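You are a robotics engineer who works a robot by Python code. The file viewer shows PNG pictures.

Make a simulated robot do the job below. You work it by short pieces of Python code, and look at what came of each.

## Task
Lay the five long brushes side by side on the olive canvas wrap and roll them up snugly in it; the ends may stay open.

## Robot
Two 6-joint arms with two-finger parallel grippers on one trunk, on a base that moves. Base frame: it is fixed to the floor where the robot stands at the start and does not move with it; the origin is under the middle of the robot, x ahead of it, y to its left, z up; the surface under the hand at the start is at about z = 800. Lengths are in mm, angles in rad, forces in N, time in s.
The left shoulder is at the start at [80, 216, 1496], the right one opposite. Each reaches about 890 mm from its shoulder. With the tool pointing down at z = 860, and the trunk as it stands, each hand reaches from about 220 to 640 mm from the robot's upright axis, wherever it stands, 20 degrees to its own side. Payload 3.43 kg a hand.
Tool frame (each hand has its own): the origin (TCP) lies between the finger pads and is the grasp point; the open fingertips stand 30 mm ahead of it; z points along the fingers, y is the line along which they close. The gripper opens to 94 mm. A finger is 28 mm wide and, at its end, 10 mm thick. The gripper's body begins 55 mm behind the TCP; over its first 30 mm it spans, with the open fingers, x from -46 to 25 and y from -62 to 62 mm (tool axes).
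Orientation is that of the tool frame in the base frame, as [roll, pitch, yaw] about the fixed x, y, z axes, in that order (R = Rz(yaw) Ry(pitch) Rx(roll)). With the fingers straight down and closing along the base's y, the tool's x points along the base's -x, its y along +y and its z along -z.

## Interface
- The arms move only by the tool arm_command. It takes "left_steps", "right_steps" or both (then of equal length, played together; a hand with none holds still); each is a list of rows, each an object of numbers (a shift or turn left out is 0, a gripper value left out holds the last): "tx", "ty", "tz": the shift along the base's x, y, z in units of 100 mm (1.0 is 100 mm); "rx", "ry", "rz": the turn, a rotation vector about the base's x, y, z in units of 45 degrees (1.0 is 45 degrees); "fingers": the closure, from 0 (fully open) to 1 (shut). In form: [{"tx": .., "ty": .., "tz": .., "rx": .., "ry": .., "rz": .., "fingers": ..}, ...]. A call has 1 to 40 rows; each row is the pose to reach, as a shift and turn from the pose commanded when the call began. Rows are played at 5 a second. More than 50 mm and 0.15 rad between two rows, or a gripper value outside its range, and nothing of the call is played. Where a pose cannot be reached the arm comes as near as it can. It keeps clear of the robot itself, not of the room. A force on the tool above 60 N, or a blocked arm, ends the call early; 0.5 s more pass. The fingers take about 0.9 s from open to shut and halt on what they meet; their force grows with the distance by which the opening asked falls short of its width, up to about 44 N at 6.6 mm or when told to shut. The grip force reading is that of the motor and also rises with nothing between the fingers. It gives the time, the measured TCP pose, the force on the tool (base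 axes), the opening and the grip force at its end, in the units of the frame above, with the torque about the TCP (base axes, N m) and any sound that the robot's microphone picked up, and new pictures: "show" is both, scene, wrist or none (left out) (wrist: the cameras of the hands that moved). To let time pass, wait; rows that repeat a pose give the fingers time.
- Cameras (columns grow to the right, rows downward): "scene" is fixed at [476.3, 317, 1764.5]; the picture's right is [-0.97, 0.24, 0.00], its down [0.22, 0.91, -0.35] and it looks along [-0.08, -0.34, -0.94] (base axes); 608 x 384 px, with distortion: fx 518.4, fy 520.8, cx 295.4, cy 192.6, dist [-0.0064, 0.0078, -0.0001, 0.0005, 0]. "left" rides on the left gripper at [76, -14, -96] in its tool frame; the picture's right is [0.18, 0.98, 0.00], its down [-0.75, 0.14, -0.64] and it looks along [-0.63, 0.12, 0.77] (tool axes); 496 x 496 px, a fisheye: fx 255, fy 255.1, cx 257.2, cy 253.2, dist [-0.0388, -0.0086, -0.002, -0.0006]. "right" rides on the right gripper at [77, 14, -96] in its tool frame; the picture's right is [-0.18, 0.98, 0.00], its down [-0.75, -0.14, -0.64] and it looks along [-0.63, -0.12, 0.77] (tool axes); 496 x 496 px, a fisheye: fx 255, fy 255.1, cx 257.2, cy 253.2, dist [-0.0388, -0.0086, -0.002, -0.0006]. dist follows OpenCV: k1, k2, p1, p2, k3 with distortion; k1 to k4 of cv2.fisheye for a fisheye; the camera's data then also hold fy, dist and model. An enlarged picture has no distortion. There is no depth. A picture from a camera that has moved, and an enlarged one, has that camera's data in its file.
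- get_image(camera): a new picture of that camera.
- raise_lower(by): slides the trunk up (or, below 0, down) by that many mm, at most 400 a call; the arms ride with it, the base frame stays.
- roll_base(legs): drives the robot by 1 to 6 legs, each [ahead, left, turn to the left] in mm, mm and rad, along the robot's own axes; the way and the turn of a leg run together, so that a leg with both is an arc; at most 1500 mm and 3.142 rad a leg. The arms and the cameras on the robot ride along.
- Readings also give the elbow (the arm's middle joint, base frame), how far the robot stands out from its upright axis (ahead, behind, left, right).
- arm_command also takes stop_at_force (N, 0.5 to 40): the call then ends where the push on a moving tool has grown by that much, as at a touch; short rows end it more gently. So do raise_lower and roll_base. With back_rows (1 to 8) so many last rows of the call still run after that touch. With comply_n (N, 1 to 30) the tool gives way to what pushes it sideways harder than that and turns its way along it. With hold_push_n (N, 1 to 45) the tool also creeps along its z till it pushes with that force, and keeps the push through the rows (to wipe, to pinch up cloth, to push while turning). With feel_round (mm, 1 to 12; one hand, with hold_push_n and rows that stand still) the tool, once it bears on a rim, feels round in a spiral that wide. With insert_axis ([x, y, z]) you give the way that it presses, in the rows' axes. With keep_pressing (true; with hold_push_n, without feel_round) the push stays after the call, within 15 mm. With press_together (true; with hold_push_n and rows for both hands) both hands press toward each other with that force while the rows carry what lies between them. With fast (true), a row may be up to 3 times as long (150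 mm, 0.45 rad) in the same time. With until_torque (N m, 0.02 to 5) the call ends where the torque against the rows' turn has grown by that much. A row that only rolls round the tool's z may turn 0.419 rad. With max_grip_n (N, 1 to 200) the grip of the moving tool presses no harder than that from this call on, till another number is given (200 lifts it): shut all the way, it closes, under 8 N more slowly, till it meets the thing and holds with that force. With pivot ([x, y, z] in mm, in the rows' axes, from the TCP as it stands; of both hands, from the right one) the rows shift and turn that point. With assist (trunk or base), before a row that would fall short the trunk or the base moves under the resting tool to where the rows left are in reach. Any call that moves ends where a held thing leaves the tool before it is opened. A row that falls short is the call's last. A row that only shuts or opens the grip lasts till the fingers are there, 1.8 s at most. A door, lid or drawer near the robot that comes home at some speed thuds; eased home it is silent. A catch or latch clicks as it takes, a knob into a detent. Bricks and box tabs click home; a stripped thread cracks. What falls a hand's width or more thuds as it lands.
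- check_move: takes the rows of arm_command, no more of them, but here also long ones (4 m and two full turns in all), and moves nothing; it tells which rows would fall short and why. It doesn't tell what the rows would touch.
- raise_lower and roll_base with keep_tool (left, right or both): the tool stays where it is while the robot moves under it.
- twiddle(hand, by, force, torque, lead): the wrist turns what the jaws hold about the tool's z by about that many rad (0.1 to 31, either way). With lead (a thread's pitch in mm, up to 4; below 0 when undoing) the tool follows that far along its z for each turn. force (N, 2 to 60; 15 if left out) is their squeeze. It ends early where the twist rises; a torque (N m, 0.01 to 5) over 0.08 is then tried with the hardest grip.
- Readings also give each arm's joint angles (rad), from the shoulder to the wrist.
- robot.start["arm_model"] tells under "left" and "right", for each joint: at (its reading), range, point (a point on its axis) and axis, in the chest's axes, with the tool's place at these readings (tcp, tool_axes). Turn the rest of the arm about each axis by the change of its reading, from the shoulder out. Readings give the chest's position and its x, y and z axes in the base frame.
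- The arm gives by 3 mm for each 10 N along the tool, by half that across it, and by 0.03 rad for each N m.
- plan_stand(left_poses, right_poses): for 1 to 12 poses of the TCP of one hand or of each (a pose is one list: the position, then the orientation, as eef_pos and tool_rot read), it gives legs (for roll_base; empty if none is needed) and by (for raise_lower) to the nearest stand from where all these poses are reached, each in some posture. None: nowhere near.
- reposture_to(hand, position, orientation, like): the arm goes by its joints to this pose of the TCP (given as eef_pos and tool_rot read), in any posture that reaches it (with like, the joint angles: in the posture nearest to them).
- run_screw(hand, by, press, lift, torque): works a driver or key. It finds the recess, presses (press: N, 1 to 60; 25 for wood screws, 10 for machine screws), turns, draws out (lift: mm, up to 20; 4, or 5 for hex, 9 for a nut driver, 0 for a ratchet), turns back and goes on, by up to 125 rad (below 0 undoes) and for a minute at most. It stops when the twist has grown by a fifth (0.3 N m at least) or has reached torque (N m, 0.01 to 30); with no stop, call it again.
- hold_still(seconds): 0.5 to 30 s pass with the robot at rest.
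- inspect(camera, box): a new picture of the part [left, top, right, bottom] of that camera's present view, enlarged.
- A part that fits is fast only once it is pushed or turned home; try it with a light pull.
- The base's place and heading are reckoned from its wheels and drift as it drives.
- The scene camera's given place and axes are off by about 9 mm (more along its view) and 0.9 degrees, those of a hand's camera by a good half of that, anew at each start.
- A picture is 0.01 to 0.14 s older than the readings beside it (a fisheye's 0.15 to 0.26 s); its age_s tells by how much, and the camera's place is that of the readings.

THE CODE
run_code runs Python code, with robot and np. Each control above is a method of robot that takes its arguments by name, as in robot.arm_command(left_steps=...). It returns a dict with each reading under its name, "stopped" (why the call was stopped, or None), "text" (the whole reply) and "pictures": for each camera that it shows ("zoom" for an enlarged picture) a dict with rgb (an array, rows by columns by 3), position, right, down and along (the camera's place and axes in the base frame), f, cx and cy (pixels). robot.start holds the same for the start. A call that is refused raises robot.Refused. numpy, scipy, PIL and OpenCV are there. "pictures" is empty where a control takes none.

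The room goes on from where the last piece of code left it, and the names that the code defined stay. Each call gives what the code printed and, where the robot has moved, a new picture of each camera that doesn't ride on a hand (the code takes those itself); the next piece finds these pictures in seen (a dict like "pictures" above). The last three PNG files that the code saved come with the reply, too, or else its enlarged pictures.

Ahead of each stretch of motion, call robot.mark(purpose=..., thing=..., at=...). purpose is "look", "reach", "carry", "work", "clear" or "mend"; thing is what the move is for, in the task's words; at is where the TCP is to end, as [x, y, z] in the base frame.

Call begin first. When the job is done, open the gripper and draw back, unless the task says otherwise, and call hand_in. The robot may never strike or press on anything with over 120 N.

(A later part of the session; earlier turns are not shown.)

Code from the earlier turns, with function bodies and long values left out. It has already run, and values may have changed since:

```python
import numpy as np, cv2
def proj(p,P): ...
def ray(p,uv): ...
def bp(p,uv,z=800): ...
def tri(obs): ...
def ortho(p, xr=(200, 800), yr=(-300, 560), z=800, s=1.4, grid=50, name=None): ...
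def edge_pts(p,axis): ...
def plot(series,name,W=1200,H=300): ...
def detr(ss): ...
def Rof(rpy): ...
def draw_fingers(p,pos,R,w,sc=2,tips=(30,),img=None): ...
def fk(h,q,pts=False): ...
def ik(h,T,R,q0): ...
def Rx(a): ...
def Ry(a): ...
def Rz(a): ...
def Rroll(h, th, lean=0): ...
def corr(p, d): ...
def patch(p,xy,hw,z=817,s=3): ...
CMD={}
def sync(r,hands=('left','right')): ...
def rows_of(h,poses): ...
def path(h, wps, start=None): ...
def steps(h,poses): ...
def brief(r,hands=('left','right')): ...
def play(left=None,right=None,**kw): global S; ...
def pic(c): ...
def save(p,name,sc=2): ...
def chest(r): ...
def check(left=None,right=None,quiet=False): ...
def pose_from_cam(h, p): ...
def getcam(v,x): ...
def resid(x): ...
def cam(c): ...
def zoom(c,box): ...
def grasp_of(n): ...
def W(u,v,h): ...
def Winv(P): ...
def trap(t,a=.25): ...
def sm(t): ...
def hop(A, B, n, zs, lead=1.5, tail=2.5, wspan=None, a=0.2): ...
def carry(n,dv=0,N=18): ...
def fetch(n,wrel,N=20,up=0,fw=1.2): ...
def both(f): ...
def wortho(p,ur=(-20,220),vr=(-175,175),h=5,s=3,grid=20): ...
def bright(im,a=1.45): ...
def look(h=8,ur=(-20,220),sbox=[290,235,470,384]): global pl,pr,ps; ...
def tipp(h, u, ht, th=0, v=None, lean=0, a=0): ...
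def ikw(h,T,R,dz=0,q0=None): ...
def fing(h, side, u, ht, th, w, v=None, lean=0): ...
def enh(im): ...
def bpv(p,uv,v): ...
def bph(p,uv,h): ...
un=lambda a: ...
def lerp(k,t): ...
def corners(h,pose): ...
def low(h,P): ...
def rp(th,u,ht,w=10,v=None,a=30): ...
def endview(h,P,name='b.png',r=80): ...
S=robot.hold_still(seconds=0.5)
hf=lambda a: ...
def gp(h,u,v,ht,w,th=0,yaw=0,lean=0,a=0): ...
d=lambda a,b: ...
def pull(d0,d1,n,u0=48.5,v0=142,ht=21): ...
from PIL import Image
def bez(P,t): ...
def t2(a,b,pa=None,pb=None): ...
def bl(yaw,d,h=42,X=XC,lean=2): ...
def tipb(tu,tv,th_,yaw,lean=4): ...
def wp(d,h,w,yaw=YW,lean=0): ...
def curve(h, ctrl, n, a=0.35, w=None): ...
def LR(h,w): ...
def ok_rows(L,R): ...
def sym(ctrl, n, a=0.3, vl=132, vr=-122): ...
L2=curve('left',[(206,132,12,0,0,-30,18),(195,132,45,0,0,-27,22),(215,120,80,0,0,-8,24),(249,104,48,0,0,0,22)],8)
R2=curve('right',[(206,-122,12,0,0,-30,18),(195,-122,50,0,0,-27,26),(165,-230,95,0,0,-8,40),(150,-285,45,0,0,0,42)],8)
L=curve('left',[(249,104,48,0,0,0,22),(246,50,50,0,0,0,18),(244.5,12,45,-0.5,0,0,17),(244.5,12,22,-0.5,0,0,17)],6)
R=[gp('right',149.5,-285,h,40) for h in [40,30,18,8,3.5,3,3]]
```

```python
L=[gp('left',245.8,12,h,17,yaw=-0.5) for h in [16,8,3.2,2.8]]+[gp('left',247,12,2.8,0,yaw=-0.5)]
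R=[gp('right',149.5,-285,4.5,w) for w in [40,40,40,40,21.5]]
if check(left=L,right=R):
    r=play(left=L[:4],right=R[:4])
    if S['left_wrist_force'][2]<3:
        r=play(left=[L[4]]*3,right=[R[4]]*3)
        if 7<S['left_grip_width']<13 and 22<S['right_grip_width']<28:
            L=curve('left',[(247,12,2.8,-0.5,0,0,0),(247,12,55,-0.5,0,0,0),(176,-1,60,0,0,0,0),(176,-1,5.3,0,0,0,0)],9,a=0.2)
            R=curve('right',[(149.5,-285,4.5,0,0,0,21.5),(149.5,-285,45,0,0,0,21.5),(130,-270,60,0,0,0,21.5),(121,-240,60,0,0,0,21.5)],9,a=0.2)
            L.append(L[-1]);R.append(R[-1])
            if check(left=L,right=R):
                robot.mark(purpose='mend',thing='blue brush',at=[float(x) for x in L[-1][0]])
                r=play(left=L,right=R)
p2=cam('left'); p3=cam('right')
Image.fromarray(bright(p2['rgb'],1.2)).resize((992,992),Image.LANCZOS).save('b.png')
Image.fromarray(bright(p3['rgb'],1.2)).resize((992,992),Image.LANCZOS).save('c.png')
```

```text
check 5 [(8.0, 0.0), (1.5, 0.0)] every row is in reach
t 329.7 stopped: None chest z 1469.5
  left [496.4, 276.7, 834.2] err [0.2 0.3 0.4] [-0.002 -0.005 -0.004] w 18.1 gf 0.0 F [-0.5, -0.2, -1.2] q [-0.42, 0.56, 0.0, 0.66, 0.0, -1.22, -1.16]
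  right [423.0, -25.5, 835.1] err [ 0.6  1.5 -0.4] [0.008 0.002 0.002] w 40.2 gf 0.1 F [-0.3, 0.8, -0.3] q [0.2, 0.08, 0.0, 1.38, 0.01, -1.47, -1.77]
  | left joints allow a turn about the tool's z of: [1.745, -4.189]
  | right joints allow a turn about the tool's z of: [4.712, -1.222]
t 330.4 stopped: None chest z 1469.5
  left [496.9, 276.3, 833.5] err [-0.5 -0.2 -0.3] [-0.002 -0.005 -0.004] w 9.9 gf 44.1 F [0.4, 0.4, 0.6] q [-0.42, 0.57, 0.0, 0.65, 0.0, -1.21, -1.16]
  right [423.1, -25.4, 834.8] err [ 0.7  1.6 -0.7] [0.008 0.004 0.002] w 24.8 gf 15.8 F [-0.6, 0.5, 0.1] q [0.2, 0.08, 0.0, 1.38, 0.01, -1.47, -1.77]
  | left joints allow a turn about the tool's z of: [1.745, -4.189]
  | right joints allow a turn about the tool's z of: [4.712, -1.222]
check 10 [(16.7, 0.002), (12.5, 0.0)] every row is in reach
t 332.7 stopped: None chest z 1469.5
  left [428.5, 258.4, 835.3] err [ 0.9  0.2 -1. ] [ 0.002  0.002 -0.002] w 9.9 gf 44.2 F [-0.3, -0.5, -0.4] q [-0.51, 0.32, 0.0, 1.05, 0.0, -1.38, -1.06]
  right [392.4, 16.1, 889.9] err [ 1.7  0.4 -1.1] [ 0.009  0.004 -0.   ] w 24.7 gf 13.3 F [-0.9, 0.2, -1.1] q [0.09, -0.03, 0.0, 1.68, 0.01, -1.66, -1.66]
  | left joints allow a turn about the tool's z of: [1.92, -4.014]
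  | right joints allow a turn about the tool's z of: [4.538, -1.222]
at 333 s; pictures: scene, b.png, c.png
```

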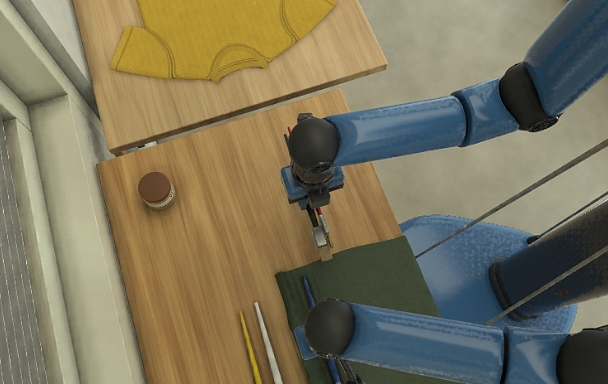

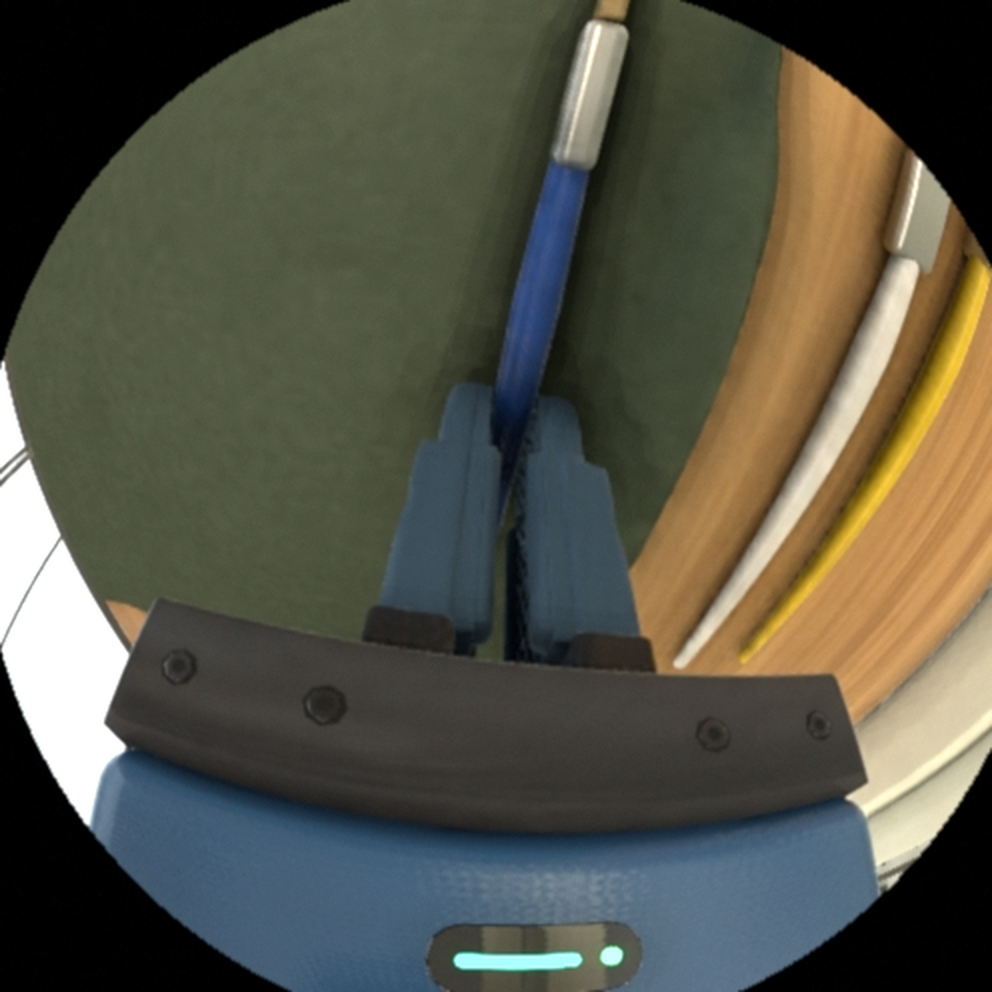

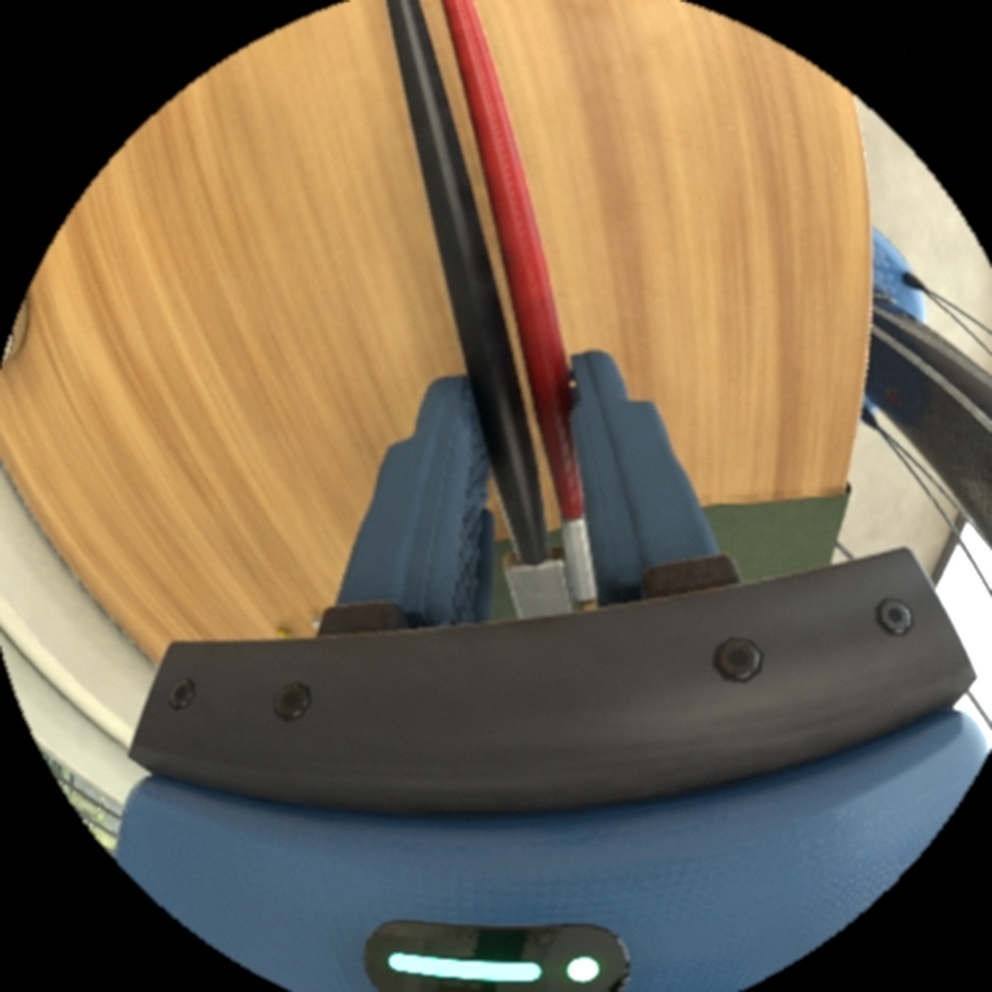

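```python
L=[gp('left',176,-1,5.3,19)]+curve('left',[(176,-1,5.3,0,0,0,19),(176,0,65,0,0,0,20),(290,112,80,-1,0,-7,20),(304,119,32,-1,0,-7,20)],9,a=0.3)
L+=[gp('left',306,119,h,20,yaw=-1,th=-7) for h in [24,20,20,20,20]]
R=[tuple(CMD['right'])]*3+curve('right',[(121,-240,60,0,0,0,21.5),(121,-150,68,0,0,0,21.5),(121,19,75,0,0,0,21.5),(121,19,7,0,0,0,21.5)],11,a=0.2)
R.append(R[-1])
if check(left=L,right=R):
    robot.mark(purpose='mend',thing='red and black brushes',at=[float(x) for x in R[-1][0]])
    r=play(left=L,right=R)
p2=cam('left'); p3=cam('right')
Image.fromarray(wortho(p2,ur=(80,340),vr=(0,200),h=9,s=4,grid=20)).save('b.png')
Image.fromarray(wortho(p3,ur=(40,240),vr=(-160,100),h=7,s=4,grid=20)).save('c.png')
```

```text
check 15 [(37.1, 0.027), (42.2, 0.0)] every row is in reach
t 336.3 stopped: None chest z 1469.5
  left [545.1, 386.7, 848.9] err [ 0.5 -0.7 -1.9] [-0.004  0.007 -0.002] w 19.1 gf 0.0 F [-0.2, 0.4, -0.7] q [-0.2, 0.52, 0.0, 0.78, -0.02, -1.19, -1.39]
  right [372.2, 275.4, 835.9] err [ 1.   1.4 -2.1] [0.005 0.004 0.002] w 24.7 gf 14.2 F [0.1, -0.3, -0.2] q [-0.59, 0.18, 0.0, 1.26, 0.0, -1.44, -0.98]
  | left joints allow a turn about the tool's z of: [1.571, -4.363]
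  | right joints allow a turn about the tool's z of: [3.84, -1.92]
at 336 s; pictures: scene, b.png, c.png
```

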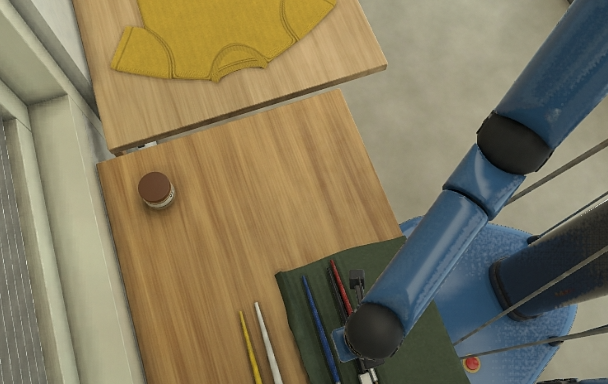

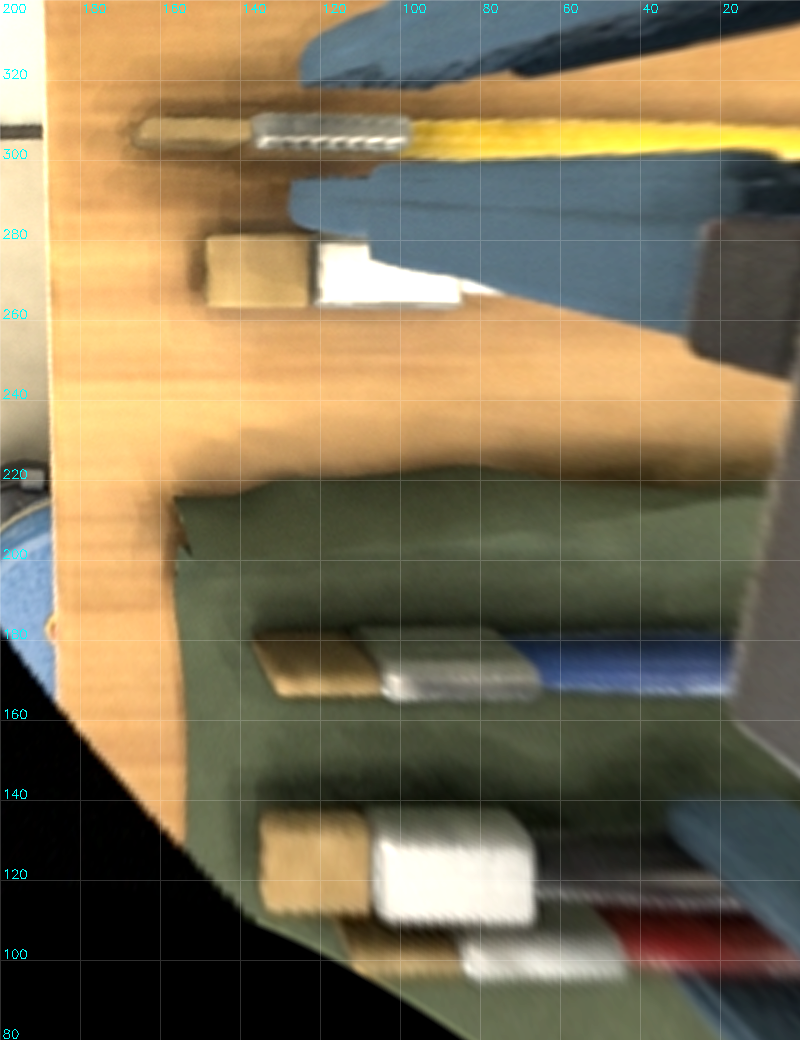

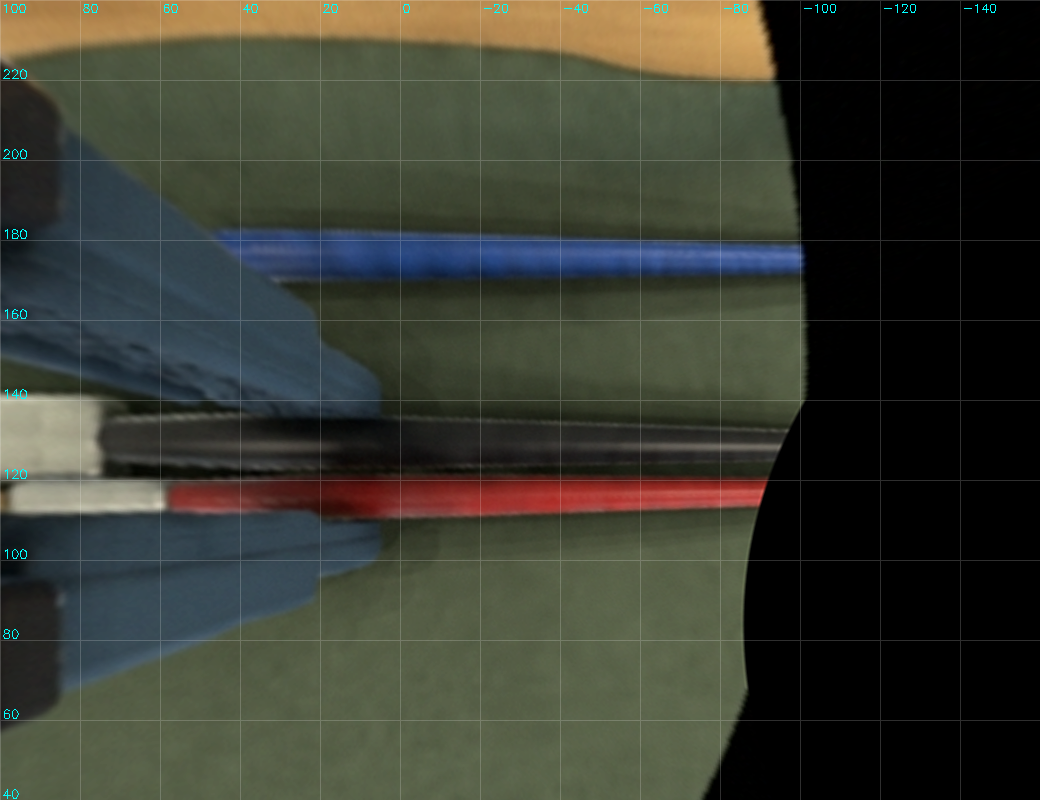

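```python
L=[gp('left',306.5,119,h,20,yaw=-1,th=-7) for h in [13,7.5,7]]+[gp('left',306.5,119,7,0,yaw=-1,th=-7)]*3
R=[gp('right',118,19,8.5,21.5),gp('right',115.5,19,7.5,21.5),gp('right',115.5,19,7.5,32),gp('right',115.5,19,7.5,32),gp('right',115.5,19,14,32),gp('right',115.5,18,32,32)]
if check(left=L,right=R):
    robot.mark(purpose='mend',thing='yellow brush',at=[float(x) for x in L[-1][0]])
    r=play(left=L,right=R)
    if 6<S['left_grip_width']<11:
        L=curve('left',[(306.5,119,7,-1,0,-7,0),(304,119,60,-1,0,-7,0),(170,92,70,0,0,0,0),(154,91,30,0,0,0,0)],10,a=0.25)
        R=curve('right',[(115.5,18,32,0,0,0,32),(115,5,70,0,0,0,32),(130,-130,85,0,0,0,30),(170,-150,85,0,0,0,28)],8,a=0.6)
        L.append(L[-1]); R+=[R[-1]]*3
        if check(left=L,right=R):
            robot.mark(purpose='mend',thing='yellow brush',at=[float(x) for x in L[-1][0]])
            r=play(left=L,right=R)
p2=cam('left')
Image.fromarray(wortho(p2,ur=(80,240),vr=(0,180),h=9,s=6,grid=10)).save('b.png')
z=zoom('scene',[250,214,490,384])
Image.fromarray(wortho(z,ur=(-60,320),vr=(-175,175),h=8,s=3,grid=20)).save('a.png')
print(Winv(np.array(S['left_eef_pos'])),Winv(p2['position']))
```

```text
check 6 [(7.0, 0.0), (18.0, 0.0)] every row is in reach
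t 338.8 stopped: None chest z 1469.5
  left [544.0, 386.7, 836.5] err [-1.1 -0.7 -1.3] [-0.008 -0.003 -0.001] w 7.5 gf 43.7 F [-0.1, 0.4, 0.0] q [-0.2, 0.55, 0.0, 0.7, -0.02, -1.12, -1.39]
  right [366.1, 273.2, 861.9] err [ 0.3  0.6 -1.1] [0.005 0.002 0.002] w 31.7 gf 0.0 F [0.1, 0.4, -0.4] q [-0.59, 0.15, 0.0, 1.38, 0.0, -1.53, -0.98]
  | left joints allow a turn about the tool's z of: [1.571, -4.363]
  | right joints allow a turn about the tool's z of: [3.84, -1.92]
check 11 [(28.8, 0.025), (35.0, 0.0)] every row is in reach
t 341.7 stopped: None chest z 1469.5
  left [398.8, 347.6, 859.7] err [ 0.1 -0.7 -1.3] [-0.003 -0.004 -0.004] w 7.5 gf 43.6 F [-1.1, -0.4, 0.3] q [-0.33, 0.12, 0.0, 1.42, 0.0, -1.53, -1.24]
  right [433.0, 110.2, 914.1] err [ 0.2  1.  -1.9] [0.005 0.001 0.003] w 28.0 gf 0.0 F [0.2, 1.0, -0.6] q [-0.15, 0.11, 0.0, 1.6, 0.0, -1.71, -1.42]
  | left joints allow a turn about the tool's z of: [1.745, -4.189]
  | right joints allow a turn about the tool's z of: [4.363, -1.571]
[154.00461625  90.30713247  58.7       ] [140.89022256 163.20353588 148.59766859]
at 342 s; pictures: scene, b.png, a.png
```

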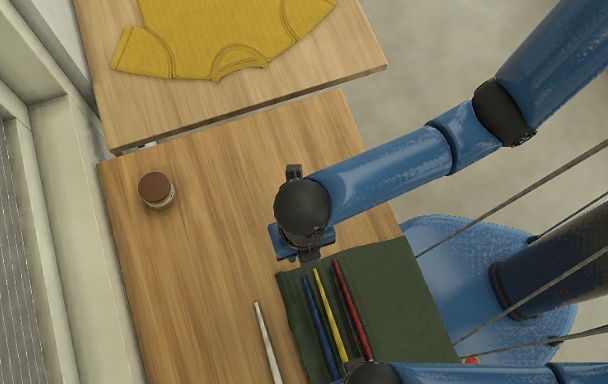

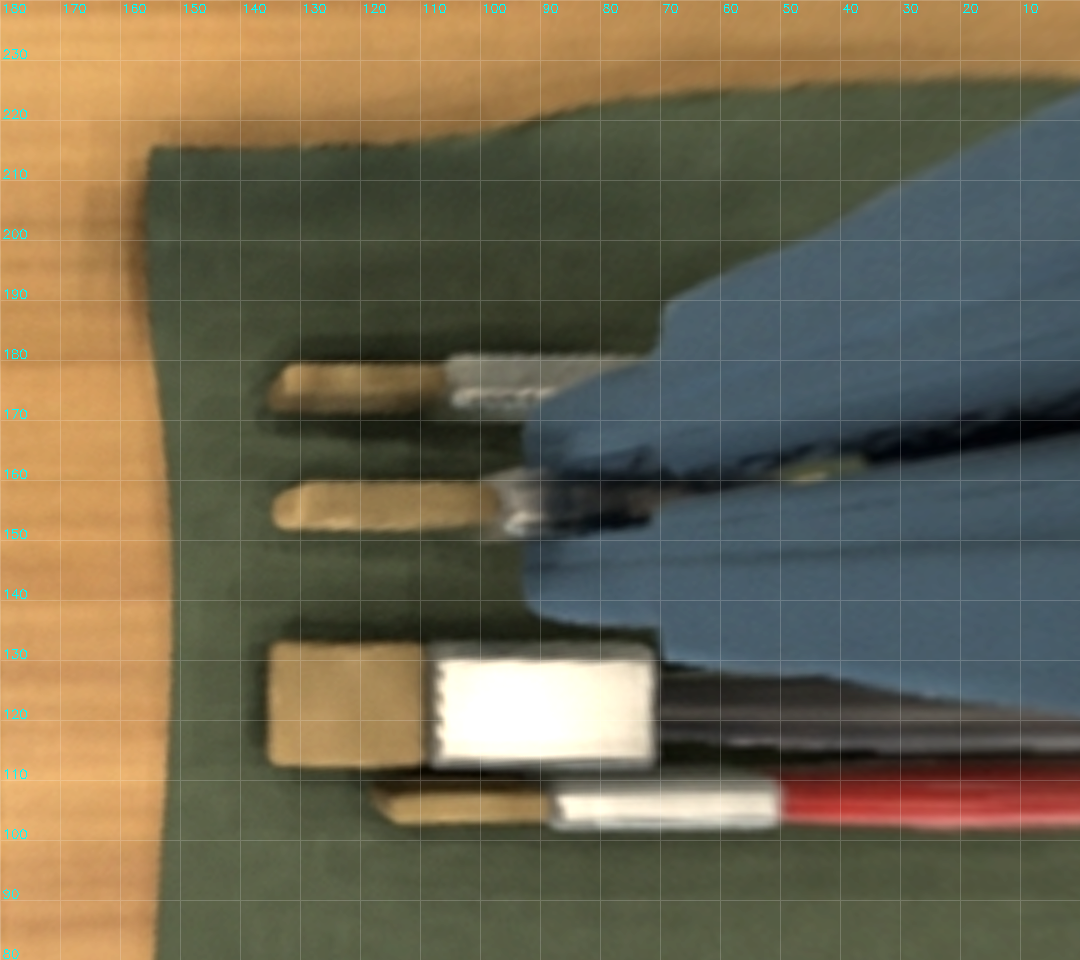

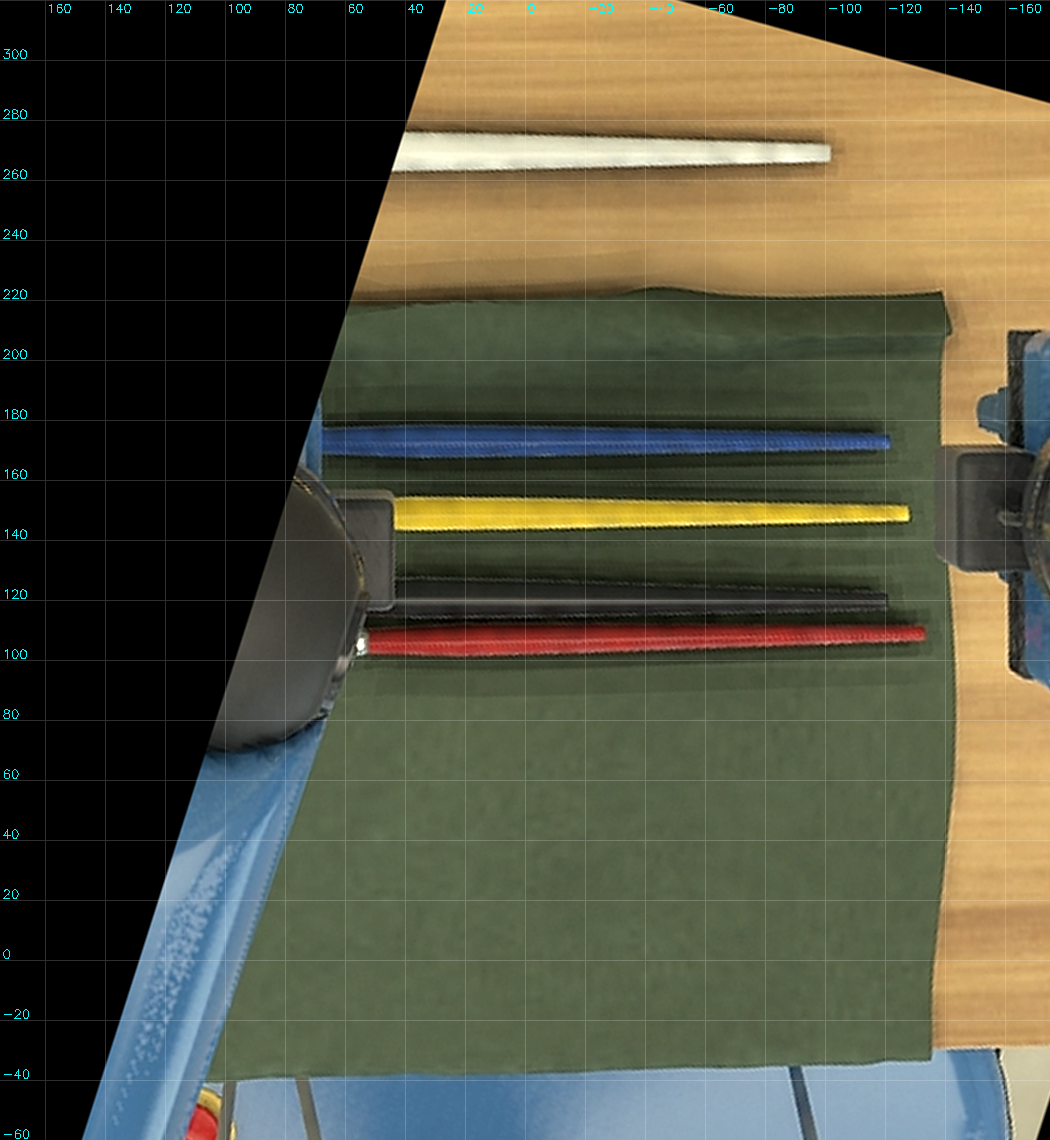

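```python
L=[gp('left',153.5,92,h,0) for h in [23,14]]+[gp('left',155,92,10,0),gp('left',157.5,92,9.2,0),gp('left',157.5,92,9.2,13),gp('left',157.5,92,9.2,13),gp('left',157.5,92,18,13)]
L2=curve('left',[(157.5,92,18,0,0,0,13),(157.5,92,60,0,0,0,15),(262,48,75,-0.5,0,0,28),(272,45,25,-0.5,0,0,28)],8,a=0.4)
L2.append(L2[-1])
if check(left=L+L2):
    robot.mark(purpose='mend',thing='yellow brush',at=[float(x) for x in L[3][0]])
    r=play(left=L[:6])
    robot.mark(purpose='mend',thing='white brush',at=[float(x) for x in L2[-1][0]])
    r=play(left=L[6:]+L2)
p2=cam('left')
Image.fromarray(wortho(p2,ur=(80,320),vr=(-60,180),h=8,s=4,grid=10)).save('b.png')
z=zoom('scene',[250,214,490,384])
Image.fromarray(wortho(z,ur=(-60,320),vr=(-175,175),h=8,s=3,grid=20)).save('a.png')
print(Winv(np.array(S['left_eef_pos'])),Winv(p2['position']))
```

```text
check 16 [(28.0, 0.002)] every row is in reach
t 343.3 stopped: None chest z 1469.5
  left [401.8, 350.7, 841.0] err [-0.4  1.1  0.8] [-0.003 -0.003 -0.004] w 12.3 gf 0.0 F [0.4, 0.0, 0.0] q [-0.33, 0.14, 0.0, 1.33, 0.0, -1.46, -1.25]
  | left joints allow a turn about the tool's z of: [1.745, -4.189]
t 345.5 stopped: None chest z 1469.5
  left [519.3, 310.5, 854.7] err [-0.6 -0.8 -1.3] [-0.002 -0.001 -0.003] w 27.4 gf 0.0 F [0.1, -0.2, -0.1] q [-0.34, 0.58, 0.0, 0.71, 0.0, -1.29, -1.24]
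  | left joints allow a turn about the tool's z of: [1.745, -4.189]
[271.38371407  44.27662743  53.7       ] [258.63339111 115.74737756 142.68850519]
at 345 s; pictures: scene, b.png, a.png
```

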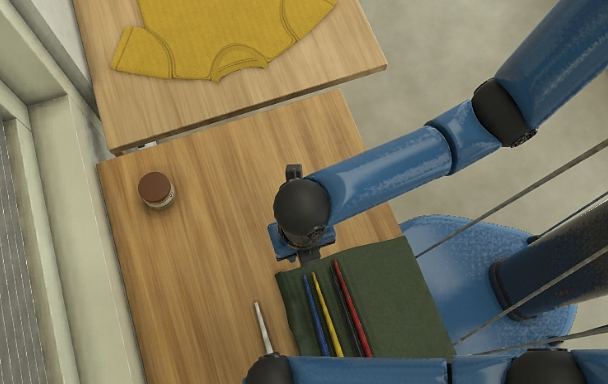

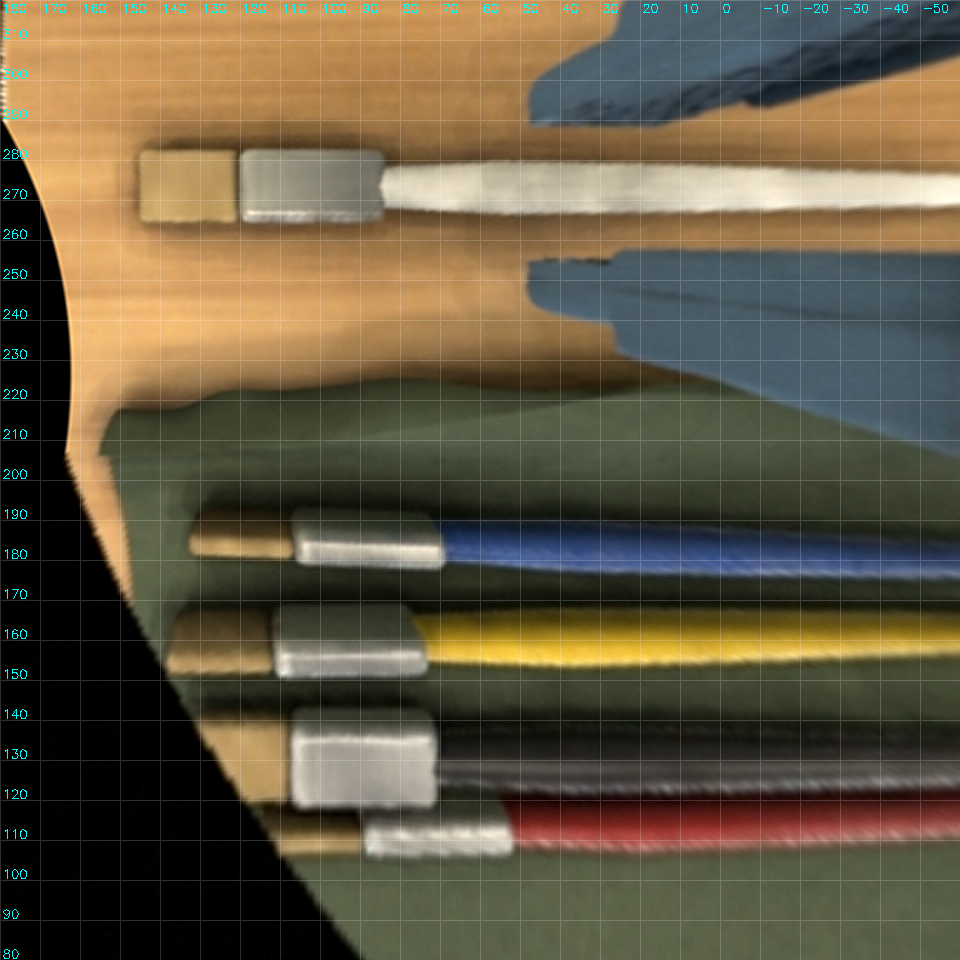

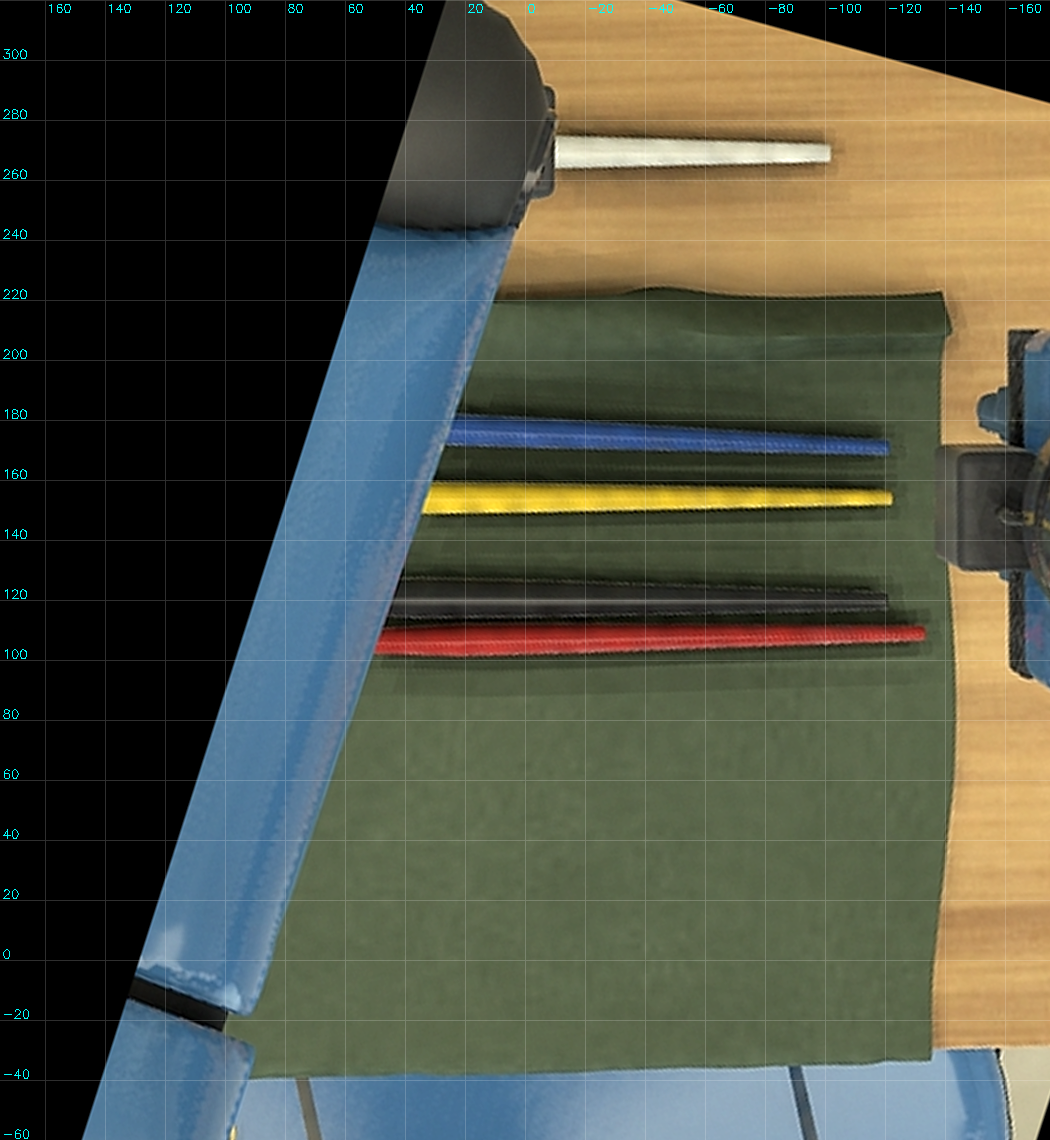

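```python
L=[gp('left',273,45,h,28,yaw=-0.5) for h in [16,8,5.5]]+[gp('left',273,45,5.5,0,yaw=-0.5)]*3
if check(left=L):
    r=play(left=L)
    if 10<S['left_grip_width']<16:
        L=curve('left',[(273,45,5.5,-0.5,0,0,0),(273,45,60,-0.5,0,0,0),(150,31,65,0,0,0,0),(141.5,31,22,0,0,0,0)],9,a=0.25)
        L.append(L[-1])
        if check(left=L):
            robot.mark(purpose='mend',thing='white brush',at=[float(x) for x in L[-1][0]])
            r=play(left=L)
p2=cam('left')
Image.fromarray(wortho(p2,ur=(80,240),vr=(-40,170),h=9,s=5,grid=10)).save('b.png')
Image.fromarray(wortho(p2,ur=(80,240),vr=(-40,170),h=25,s=5,grid=10)).save('c.png')
z=zoom('scene',[250,214,490,384])
Image.fromarray(wortho(z,ur=(60,260),vr=(-175,100),h=12,s=4,grid=20)).save('a.png')
print(Winv(np.array(S['left_eef_pos'])),Winv(p2['position']))
```

```text
check 6 [(9.1, 0.0)] every row is in reach
t 347.4 stopped: None chest z 1469.5
  left [519.9, 310.4, 836.5] err [-1.  -0.9  0. ] [-0.004 -0.003 -0.001] w 10.9 gf 43.6 F [0.5, -0.4, -0.8] q [-0.34, 0.64, 0.0, 0.54, 0.0, -1.17, -1.24]
  | left joints allow a turn about the tool's z of: [1.745, -4.189]
check 10 [(29.1, 0.002)] every row is in reach
t 349.7 stopped: None chest z 1469.5
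  left [391.3, 287.9, 851.2] err [ 0.5  0.4 -1.8] [-0.001 -0.005  0.   ] w 10.9 gf 43.6 F [0.8, -0.5, 0.5] q [-0.48, 0.16, 0.0, 1.34, 0.0, -1.49, -1.09]
  | left joints allow a turn about the tool's z of: [1.92, -4.014]
[142.04949775  31.33752045  50.2       ] [127.29523677 103.66376479 139.99685595]
at 350 s; pictures: scene, b.png, c.png, a.png
```

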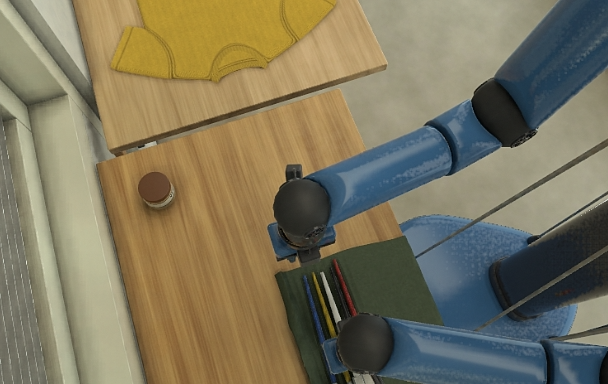

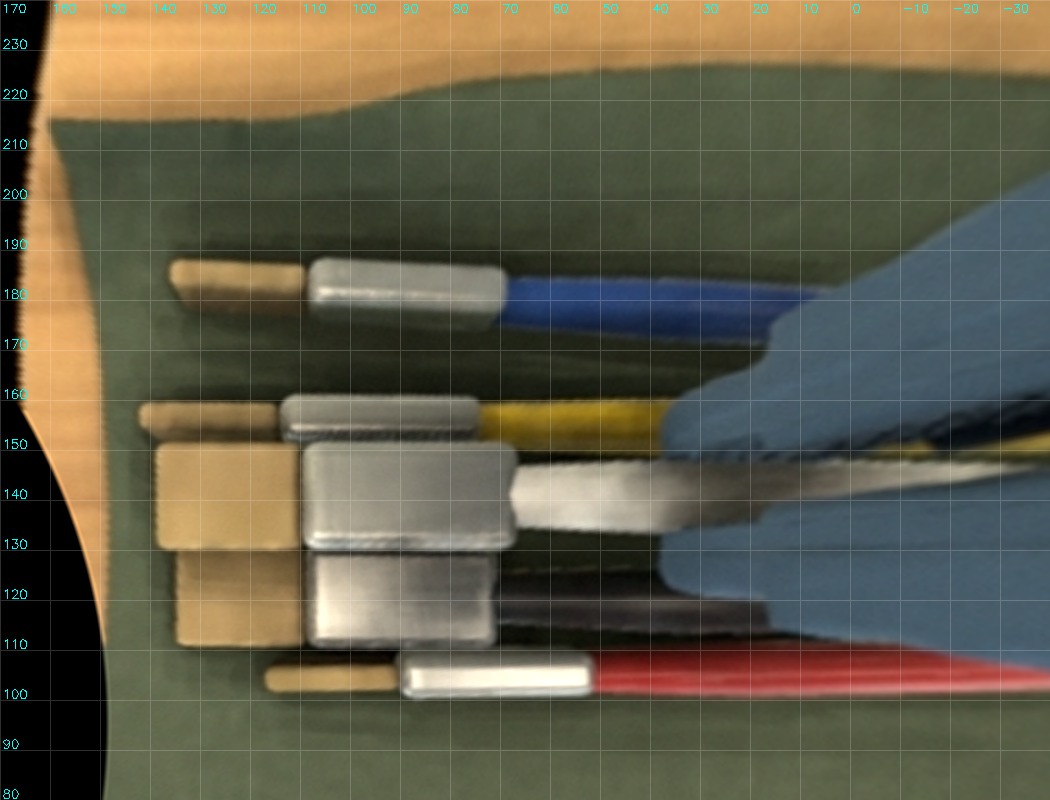

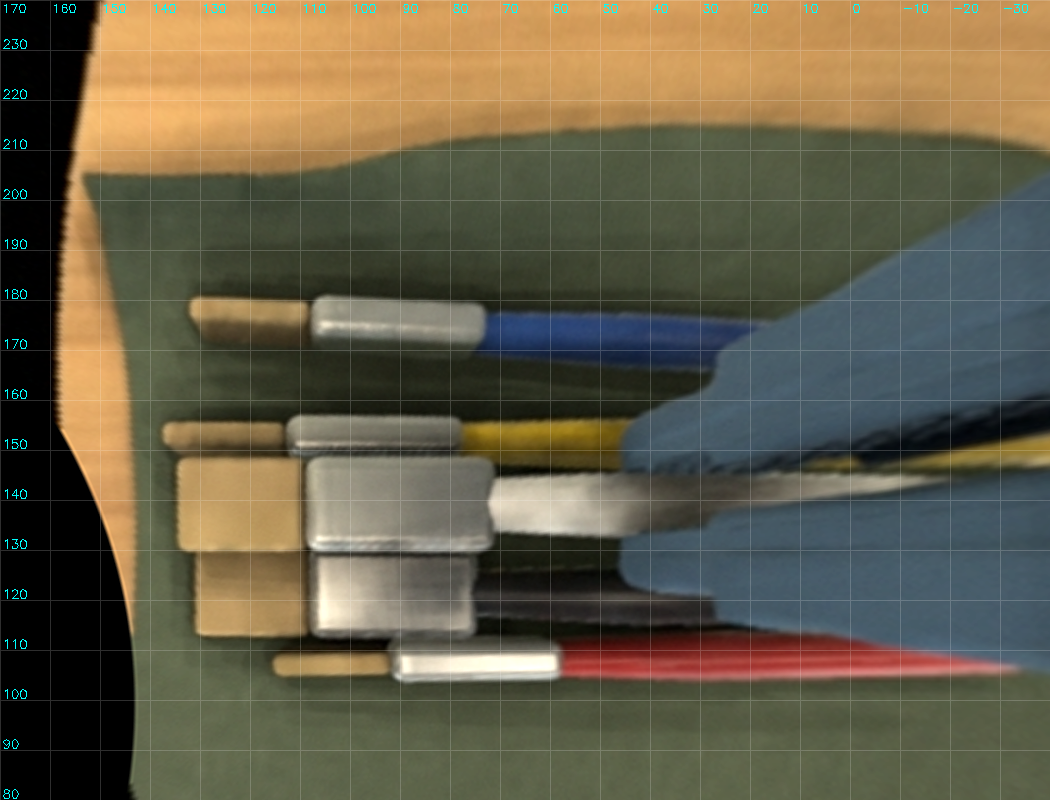

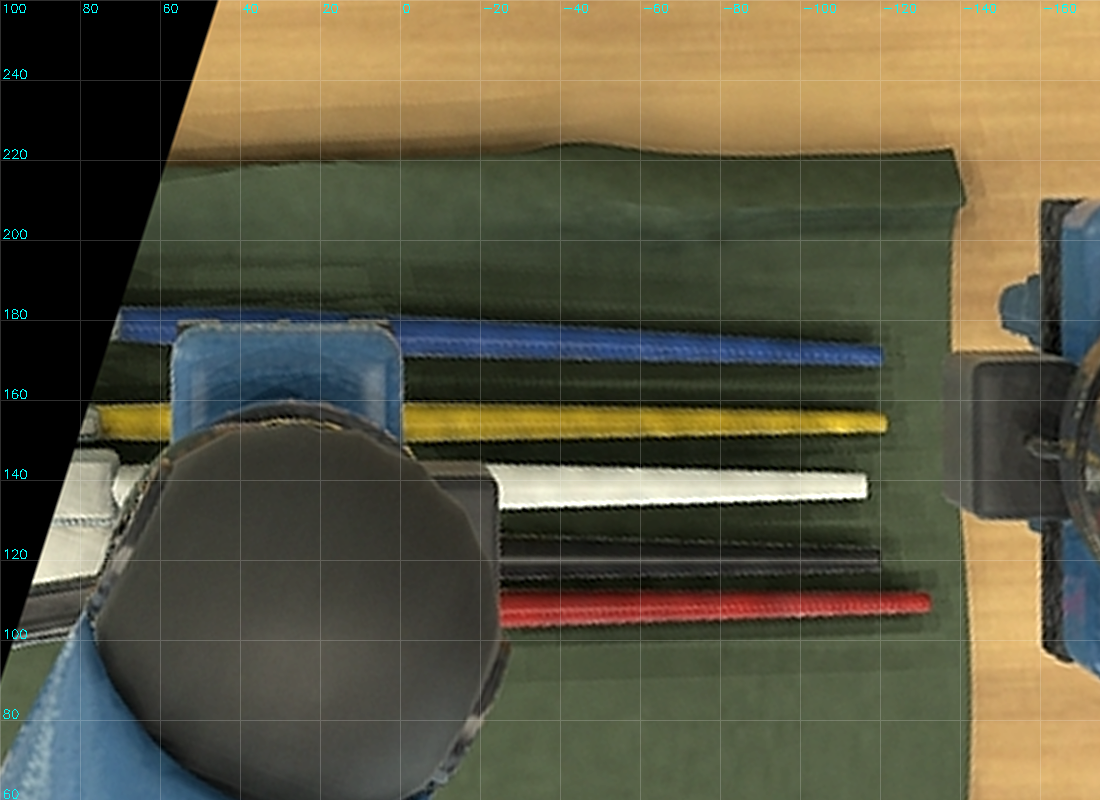

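```python
L=[gp('left',143,30.5,18.2,0),gp('left',143,30.5,18.2,18),gp('left',143,30.5,18.2,18),gp('left',143,30.5,24,18)]
L2=curve('left',[(143,30.5,24,0,0,0,18),(143,31,58,0,0,0,20),(205,80,65,0,0,0,26),(211,84,42,0,0,0,26)],7,a=0.4)
R2=curve('right',[(170,-150,85,0,0,0,28),(185,-120,75,0,0,0,28),(209,-72,60,0,0,0,26),(209,-72,42,0,0,0,26)],7,a=0.2)
L2.append(L2[-1]);R2.append(R2[-1])
Rh=[tuple(CMD['right'])]*4
if check(left=L+L2,right=Rh+R2):
    r=play(left=L)
    robot.mark(purpose='reach',thing='olive canvas wrap',at=[float(x) for x in L2[-1][0]])
    r=play(left=L2,right=R2)
p2=cam('left'); p3=cam('right')
Image.fromarray(bright(p2['rgb'],1.3)).resize((992,992),Image.LANCZOS).save('b.png')
Image.fromarray(bright(p3['rgb'],1.3)).resize((992,992),Image.LANCZOS).save('c.png')
a=wortho(p2,ur=(70,270),vr=(6,176),h=6,s=4,grid=10); b=wortho(p3,ur=(70,270),vr=(-164,6),h=6,s=4,grid=10)
Image.fromarray(np.hstack([a,b])).save('a.png')
```

```text
check 12 [(23.0, 0.0), (22.6, 0.0)] every row is in reach
t 351.3 stopped: None chest z 1469.5
  left [392.7, 286.7, 853.1] err [ 0.4 -0.4 -1.9] [-0.001 -0.005  0.   ] w 17.9 gf 0.0 F [-0.5, -0.6, 0.3] q [-0.48, 0.17, 0.0, 1.34, 0.0, -1.5, -1.09]
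  | left joints allow a turn about the tool's z of: [1.92, -4.014]
t 353.3 stopped: None chest z 1469.5
  left [455.6, 345.8, 872.6] err [-0.5  0.2 -0.4] [-0.004 -0.001 -0.002] w 25.1 gf 0.1 F [0.2, 0.4, -0.6] q [-0.3, 0.29, 0.0, 1.23, 0.0, -1.51, -1.27]
  right [465.4, 190.1, 872.5] err [-0.4  0.2 -0.5] [0.008 0.005 0.004] w 25.7 gf 0.0 F [0.4, 0.1, -0.3] q [-0.31, 0.28, 0.0, 1.23, 0.01, -1.52, -1.26]
  | left joints allow a turn about the tool's z of: [1.745, -4.189]
  | right joints allow a turn about the tool's z of: [4.189, -1.745]
at 353 s; pictures: scene, b.png, c.png, a.png
```

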